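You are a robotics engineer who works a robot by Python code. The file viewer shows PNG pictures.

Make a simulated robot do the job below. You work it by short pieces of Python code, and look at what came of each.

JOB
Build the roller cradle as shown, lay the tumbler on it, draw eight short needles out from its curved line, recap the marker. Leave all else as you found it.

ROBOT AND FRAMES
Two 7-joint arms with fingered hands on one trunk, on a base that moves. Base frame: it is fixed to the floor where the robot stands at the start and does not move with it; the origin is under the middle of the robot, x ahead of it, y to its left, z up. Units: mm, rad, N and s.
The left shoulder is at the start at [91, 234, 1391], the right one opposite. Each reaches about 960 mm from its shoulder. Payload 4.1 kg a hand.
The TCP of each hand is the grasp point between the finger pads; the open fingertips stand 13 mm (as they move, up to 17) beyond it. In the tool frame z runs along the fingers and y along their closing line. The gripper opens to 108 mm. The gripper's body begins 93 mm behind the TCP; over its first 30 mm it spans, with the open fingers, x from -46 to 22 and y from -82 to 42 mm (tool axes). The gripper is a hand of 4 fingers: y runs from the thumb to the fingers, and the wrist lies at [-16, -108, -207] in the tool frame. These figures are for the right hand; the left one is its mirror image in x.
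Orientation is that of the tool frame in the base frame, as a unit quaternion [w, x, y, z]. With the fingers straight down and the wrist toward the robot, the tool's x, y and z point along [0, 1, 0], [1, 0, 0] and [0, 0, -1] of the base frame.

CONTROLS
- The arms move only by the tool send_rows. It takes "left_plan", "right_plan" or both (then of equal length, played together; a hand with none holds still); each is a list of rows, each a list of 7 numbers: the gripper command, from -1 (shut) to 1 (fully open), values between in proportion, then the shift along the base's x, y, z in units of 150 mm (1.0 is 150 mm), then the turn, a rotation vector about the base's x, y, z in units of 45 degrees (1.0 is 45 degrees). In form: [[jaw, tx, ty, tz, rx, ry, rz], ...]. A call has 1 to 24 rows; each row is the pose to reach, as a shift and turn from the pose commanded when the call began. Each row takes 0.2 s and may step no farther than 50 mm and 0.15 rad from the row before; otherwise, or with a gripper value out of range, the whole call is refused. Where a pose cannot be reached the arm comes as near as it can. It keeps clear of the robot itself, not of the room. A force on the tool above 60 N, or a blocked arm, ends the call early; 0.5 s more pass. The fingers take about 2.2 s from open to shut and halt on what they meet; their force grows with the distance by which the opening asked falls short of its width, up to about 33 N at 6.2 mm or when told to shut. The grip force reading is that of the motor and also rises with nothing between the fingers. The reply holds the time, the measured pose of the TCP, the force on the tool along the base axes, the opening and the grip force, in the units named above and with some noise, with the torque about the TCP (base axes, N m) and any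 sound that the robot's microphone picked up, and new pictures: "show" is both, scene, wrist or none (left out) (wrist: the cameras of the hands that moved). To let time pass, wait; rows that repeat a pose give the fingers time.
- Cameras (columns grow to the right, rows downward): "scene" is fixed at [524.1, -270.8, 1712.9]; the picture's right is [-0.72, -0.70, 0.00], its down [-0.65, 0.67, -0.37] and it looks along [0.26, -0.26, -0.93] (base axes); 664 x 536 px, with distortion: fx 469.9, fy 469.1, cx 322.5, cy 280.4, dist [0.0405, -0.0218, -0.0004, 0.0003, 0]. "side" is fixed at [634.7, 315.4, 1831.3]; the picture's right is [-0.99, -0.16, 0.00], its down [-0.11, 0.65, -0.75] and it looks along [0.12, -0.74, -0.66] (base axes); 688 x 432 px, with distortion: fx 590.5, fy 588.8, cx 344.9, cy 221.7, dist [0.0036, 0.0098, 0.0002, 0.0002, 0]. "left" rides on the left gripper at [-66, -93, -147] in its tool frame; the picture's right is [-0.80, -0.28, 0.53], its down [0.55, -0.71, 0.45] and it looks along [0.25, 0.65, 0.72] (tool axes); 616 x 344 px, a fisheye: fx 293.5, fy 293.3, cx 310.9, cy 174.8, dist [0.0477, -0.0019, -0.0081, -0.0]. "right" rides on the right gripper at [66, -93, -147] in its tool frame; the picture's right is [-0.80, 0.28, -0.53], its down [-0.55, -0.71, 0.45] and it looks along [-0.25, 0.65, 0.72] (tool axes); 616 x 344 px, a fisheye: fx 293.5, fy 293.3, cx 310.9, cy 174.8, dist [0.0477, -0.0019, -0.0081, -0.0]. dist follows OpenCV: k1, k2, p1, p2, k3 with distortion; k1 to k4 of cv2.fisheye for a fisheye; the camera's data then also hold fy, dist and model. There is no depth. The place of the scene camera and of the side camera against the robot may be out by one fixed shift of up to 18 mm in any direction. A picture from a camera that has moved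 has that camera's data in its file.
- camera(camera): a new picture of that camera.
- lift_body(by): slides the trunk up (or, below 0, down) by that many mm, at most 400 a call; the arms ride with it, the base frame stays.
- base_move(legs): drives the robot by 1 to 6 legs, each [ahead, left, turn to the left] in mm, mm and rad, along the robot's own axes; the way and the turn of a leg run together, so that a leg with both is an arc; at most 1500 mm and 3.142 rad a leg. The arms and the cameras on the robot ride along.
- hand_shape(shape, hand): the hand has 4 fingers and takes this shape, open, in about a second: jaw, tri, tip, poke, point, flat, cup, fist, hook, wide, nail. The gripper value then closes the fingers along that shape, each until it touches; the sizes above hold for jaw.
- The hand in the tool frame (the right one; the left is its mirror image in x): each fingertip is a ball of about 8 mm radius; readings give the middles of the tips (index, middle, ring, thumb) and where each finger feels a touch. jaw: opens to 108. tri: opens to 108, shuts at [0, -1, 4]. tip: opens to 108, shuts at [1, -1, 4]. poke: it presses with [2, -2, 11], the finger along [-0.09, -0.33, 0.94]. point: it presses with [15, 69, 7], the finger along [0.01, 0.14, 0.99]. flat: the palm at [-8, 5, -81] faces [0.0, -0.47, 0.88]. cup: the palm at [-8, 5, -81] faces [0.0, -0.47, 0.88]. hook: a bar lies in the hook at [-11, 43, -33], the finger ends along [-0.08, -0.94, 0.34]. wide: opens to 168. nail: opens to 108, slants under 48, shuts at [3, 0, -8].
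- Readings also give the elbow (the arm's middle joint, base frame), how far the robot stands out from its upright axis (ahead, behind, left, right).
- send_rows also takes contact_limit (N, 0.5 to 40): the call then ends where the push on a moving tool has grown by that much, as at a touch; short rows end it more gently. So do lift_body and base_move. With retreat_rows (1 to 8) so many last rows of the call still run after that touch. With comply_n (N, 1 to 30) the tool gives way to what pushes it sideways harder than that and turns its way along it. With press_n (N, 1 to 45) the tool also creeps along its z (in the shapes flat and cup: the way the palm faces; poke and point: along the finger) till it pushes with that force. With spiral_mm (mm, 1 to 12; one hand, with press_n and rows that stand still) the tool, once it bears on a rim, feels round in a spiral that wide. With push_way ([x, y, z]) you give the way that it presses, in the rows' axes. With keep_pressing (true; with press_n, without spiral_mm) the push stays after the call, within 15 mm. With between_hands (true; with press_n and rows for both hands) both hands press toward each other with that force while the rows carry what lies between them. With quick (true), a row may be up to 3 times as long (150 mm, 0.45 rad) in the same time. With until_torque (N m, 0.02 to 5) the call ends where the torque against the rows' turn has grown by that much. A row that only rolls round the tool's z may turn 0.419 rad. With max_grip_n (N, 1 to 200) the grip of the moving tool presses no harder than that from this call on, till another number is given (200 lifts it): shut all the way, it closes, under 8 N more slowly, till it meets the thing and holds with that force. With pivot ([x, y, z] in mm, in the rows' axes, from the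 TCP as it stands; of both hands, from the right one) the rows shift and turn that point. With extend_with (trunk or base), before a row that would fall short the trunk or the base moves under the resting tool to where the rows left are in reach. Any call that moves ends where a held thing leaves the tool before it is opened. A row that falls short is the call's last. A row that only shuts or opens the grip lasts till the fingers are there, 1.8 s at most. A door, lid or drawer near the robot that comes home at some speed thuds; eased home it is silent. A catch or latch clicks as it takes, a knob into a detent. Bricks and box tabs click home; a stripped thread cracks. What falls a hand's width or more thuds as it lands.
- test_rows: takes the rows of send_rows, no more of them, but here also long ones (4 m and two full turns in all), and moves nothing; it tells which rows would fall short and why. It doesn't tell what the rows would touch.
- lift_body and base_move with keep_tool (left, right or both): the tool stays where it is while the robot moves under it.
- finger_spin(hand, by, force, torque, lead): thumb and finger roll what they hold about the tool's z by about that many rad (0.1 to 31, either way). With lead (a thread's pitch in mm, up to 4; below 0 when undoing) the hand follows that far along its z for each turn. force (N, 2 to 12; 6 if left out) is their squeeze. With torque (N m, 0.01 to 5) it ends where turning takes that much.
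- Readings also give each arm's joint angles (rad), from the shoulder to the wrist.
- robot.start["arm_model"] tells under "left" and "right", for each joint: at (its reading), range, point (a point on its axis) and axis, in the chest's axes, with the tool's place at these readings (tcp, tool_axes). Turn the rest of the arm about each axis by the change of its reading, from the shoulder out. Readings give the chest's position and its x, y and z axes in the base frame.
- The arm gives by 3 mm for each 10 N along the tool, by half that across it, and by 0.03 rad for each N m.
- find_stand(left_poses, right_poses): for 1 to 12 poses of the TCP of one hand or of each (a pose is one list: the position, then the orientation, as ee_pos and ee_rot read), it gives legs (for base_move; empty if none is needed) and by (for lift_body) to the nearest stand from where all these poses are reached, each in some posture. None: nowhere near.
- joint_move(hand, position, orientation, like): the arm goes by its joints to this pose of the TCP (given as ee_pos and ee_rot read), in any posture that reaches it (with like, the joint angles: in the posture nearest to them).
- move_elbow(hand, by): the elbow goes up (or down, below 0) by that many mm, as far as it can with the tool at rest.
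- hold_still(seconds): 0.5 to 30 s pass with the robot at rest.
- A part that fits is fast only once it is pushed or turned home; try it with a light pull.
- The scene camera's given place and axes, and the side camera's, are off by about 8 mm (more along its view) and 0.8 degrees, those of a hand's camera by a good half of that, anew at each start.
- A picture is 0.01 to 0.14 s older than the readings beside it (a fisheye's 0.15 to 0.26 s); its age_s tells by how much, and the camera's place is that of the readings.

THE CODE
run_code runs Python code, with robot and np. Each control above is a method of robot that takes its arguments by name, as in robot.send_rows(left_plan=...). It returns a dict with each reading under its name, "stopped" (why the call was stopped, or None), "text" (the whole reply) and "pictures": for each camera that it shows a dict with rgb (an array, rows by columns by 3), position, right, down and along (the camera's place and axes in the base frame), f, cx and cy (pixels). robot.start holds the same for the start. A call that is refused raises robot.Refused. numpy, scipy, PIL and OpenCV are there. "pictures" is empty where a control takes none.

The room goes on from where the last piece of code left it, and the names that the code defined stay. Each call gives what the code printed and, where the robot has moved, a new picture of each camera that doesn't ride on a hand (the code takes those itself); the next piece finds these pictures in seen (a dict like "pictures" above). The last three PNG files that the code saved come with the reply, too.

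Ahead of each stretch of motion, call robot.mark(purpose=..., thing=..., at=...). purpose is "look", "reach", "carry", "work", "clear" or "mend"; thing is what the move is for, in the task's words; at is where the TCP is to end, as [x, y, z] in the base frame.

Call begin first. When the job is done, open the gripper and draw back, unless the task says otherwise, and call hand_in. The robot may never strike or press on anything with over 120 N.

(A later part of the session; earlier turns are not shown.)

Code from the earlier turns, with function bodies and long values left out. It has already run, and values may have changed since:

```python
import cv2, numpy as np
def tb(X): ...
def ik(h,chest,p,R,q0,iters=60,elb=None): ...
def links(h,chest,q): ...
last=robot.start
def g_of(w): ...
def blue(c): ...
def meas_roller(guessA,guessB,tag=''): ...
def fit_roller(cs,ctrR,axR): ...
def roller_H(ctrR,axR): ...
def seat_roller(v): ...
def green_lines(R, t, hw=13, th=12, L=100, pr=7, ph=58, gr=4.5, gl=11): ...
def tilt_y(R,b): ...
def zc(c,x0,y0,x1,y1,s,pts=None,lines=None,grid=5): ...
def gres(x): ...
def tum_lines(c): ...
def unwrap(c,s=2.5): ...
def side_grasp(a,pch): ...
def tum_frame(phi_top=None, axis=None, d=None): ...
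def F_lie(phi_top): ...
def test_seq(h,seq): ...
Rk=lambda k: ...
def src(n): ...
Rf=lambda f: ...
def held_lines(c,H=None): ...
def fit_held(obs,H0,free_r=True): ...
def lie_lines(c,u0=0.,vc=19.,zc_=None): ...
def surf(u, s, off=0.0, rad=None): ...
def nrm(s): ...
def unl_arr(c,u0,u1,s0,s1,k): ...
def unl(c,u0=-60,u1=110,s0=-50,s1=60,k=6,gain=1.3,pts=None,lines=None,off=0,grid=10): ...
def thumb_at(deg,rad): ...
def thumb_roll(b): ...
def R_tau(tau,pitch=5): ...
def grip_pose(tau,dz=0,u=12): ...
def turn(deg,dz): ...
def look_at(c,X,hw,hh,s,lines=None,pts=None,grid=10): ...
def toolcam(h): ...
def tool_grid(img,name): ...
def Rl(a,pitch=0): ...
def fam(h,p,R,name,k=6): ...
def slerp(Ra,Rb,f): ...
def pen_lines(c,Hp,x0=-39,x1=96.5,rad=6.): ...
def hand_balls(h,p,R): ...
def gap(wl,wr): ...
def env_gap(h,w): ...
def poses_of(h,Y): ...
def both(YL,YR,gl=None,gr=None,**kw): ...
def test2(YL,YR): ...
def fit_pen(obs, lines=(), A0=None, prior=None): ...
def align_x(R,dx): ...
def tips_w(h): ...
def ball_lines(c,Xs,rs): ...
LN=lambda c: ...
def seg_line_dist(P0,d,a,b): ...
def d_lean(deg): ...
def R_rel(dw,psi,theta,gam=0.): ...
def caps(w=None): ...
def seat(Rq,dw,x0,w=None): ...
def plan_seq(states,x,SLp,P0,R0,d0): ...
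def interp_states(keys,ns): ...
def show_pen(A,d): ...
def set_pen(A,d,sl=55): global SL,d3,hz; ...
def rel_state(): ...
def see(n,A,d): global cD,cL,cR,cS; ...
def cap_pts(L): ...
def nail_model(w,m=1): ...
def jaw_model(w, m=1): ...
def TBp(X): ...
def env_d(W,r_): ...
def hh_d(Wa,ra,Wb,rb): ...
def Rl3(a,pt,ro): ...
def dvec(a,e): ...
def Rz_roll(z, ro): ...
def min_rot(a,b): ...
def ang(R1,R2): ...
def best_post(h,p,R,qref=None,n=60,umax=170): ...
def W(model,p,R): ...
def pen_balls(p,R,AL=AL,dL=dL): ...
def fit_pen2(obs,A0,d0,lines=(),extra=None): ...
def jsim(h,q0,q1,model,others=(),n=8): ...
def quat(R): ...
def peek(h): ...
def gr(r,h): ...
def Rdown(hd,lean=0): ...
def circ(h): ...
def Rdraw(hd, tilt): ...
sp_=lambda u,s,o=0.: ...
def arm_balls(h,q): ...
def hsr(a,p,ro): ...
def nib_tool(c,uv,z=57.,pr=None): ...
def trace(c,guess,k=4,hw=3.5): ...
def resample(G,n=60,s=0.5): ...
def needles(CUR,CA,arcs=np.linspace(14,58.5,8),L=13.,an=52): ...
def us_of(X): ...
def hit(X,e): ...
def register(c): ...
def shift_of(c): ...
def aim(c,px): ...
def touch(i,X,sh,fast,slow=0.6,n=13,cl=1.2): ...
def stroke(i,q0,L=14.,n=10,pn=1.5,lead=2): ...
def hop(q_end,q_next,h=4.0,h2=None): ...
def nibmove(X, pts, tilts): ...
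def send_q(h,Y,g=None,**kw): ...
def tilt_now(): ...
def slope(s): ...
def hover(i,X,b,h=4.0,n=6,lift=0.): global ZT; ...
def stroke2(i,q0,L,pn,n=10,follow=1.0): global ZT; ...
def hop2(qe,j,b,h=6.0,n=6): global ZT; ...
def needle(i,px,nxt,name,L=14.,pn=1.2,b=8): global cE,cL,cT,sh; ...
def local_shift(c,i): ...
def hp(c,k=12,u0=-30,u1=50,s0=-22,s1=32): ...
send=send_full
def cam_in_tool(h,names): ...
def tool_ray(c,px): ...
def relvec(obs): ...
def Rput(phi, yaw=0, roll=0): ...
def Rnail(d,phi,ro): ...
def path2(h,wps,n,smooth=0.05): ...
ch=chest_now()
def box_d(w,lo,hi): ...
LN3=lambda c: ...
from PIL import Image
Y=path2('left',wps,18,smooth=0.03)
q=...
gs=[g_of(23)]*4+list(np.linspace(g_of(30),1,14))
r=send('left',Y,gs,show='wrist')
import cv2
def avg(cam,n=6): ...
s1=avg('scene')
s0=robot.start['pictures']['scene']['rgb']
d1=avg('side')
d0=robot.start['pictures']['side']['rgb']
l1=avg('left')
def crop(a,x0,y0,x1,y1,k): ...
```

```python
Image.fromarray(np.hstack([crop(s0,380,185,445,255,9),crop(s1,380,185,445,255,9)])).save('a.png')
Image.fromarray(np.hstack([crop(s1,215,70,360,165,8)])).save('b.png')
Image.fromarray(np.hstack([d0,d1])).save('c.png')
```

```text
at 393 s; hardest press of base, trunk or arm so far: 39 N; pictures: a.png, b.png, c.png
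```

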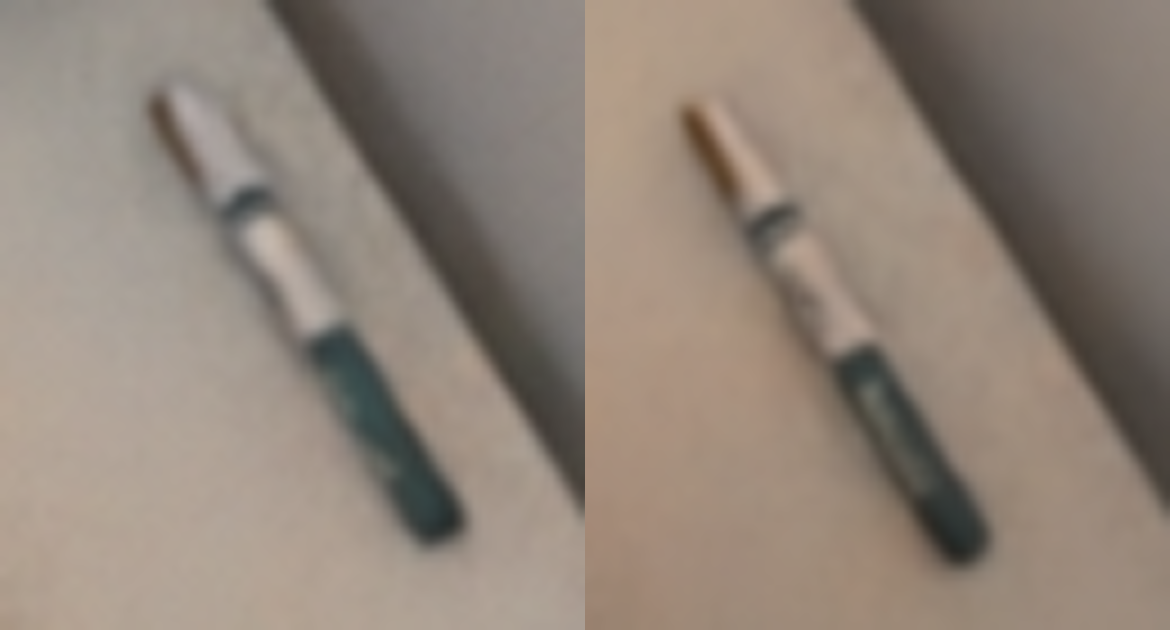

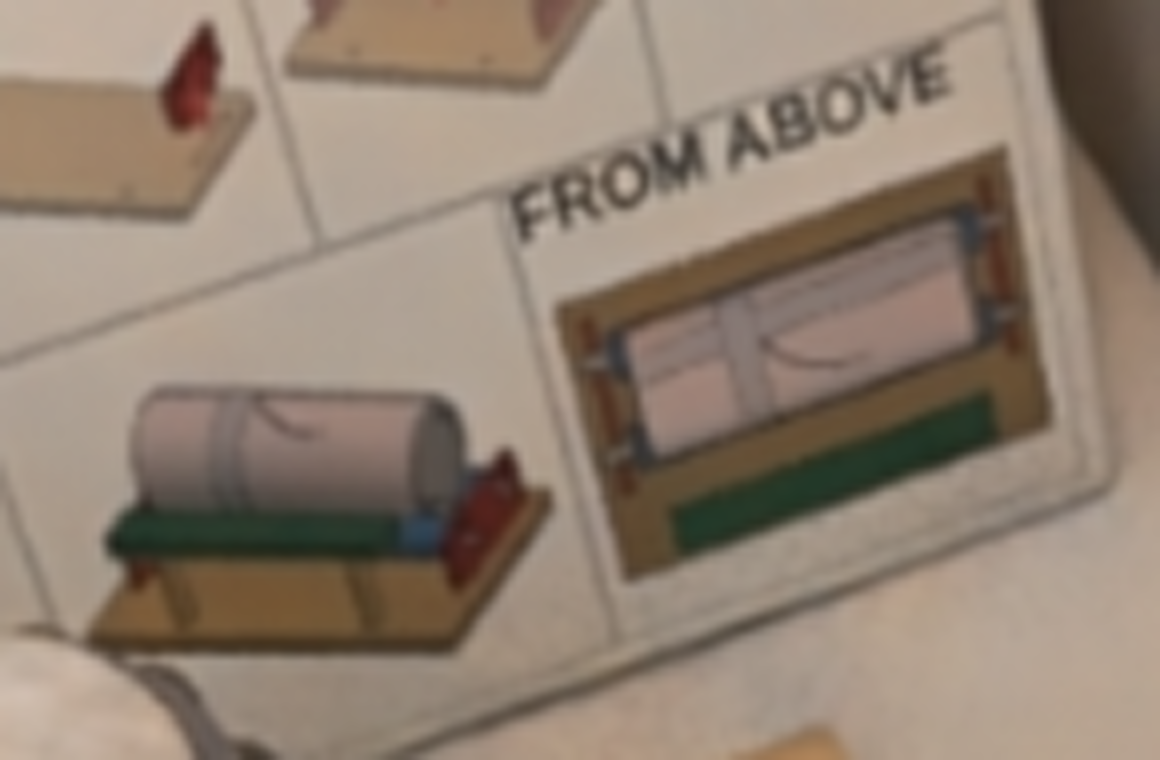

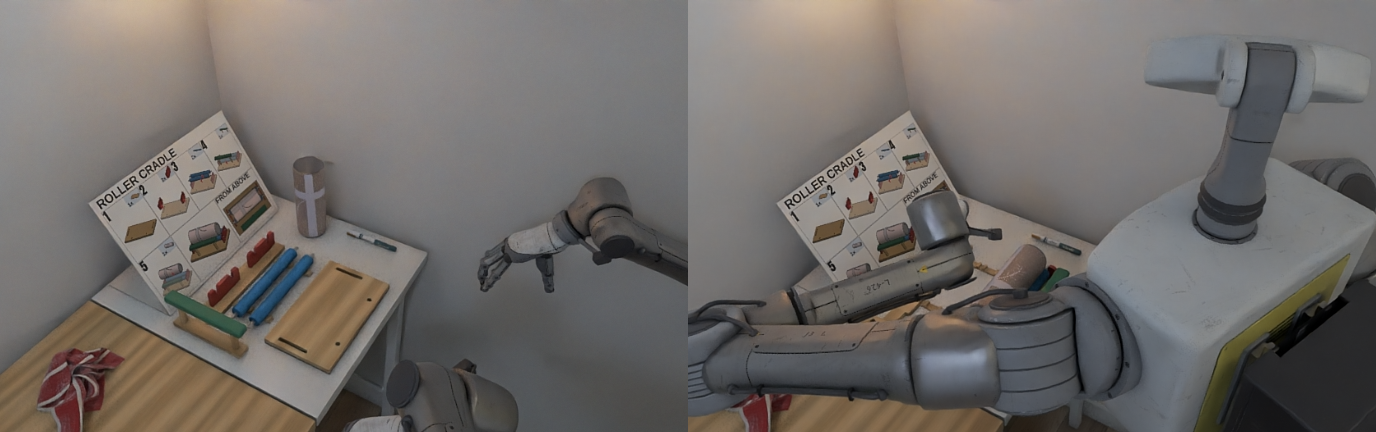

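Request:
hand_in()

```text
Handed in.
```

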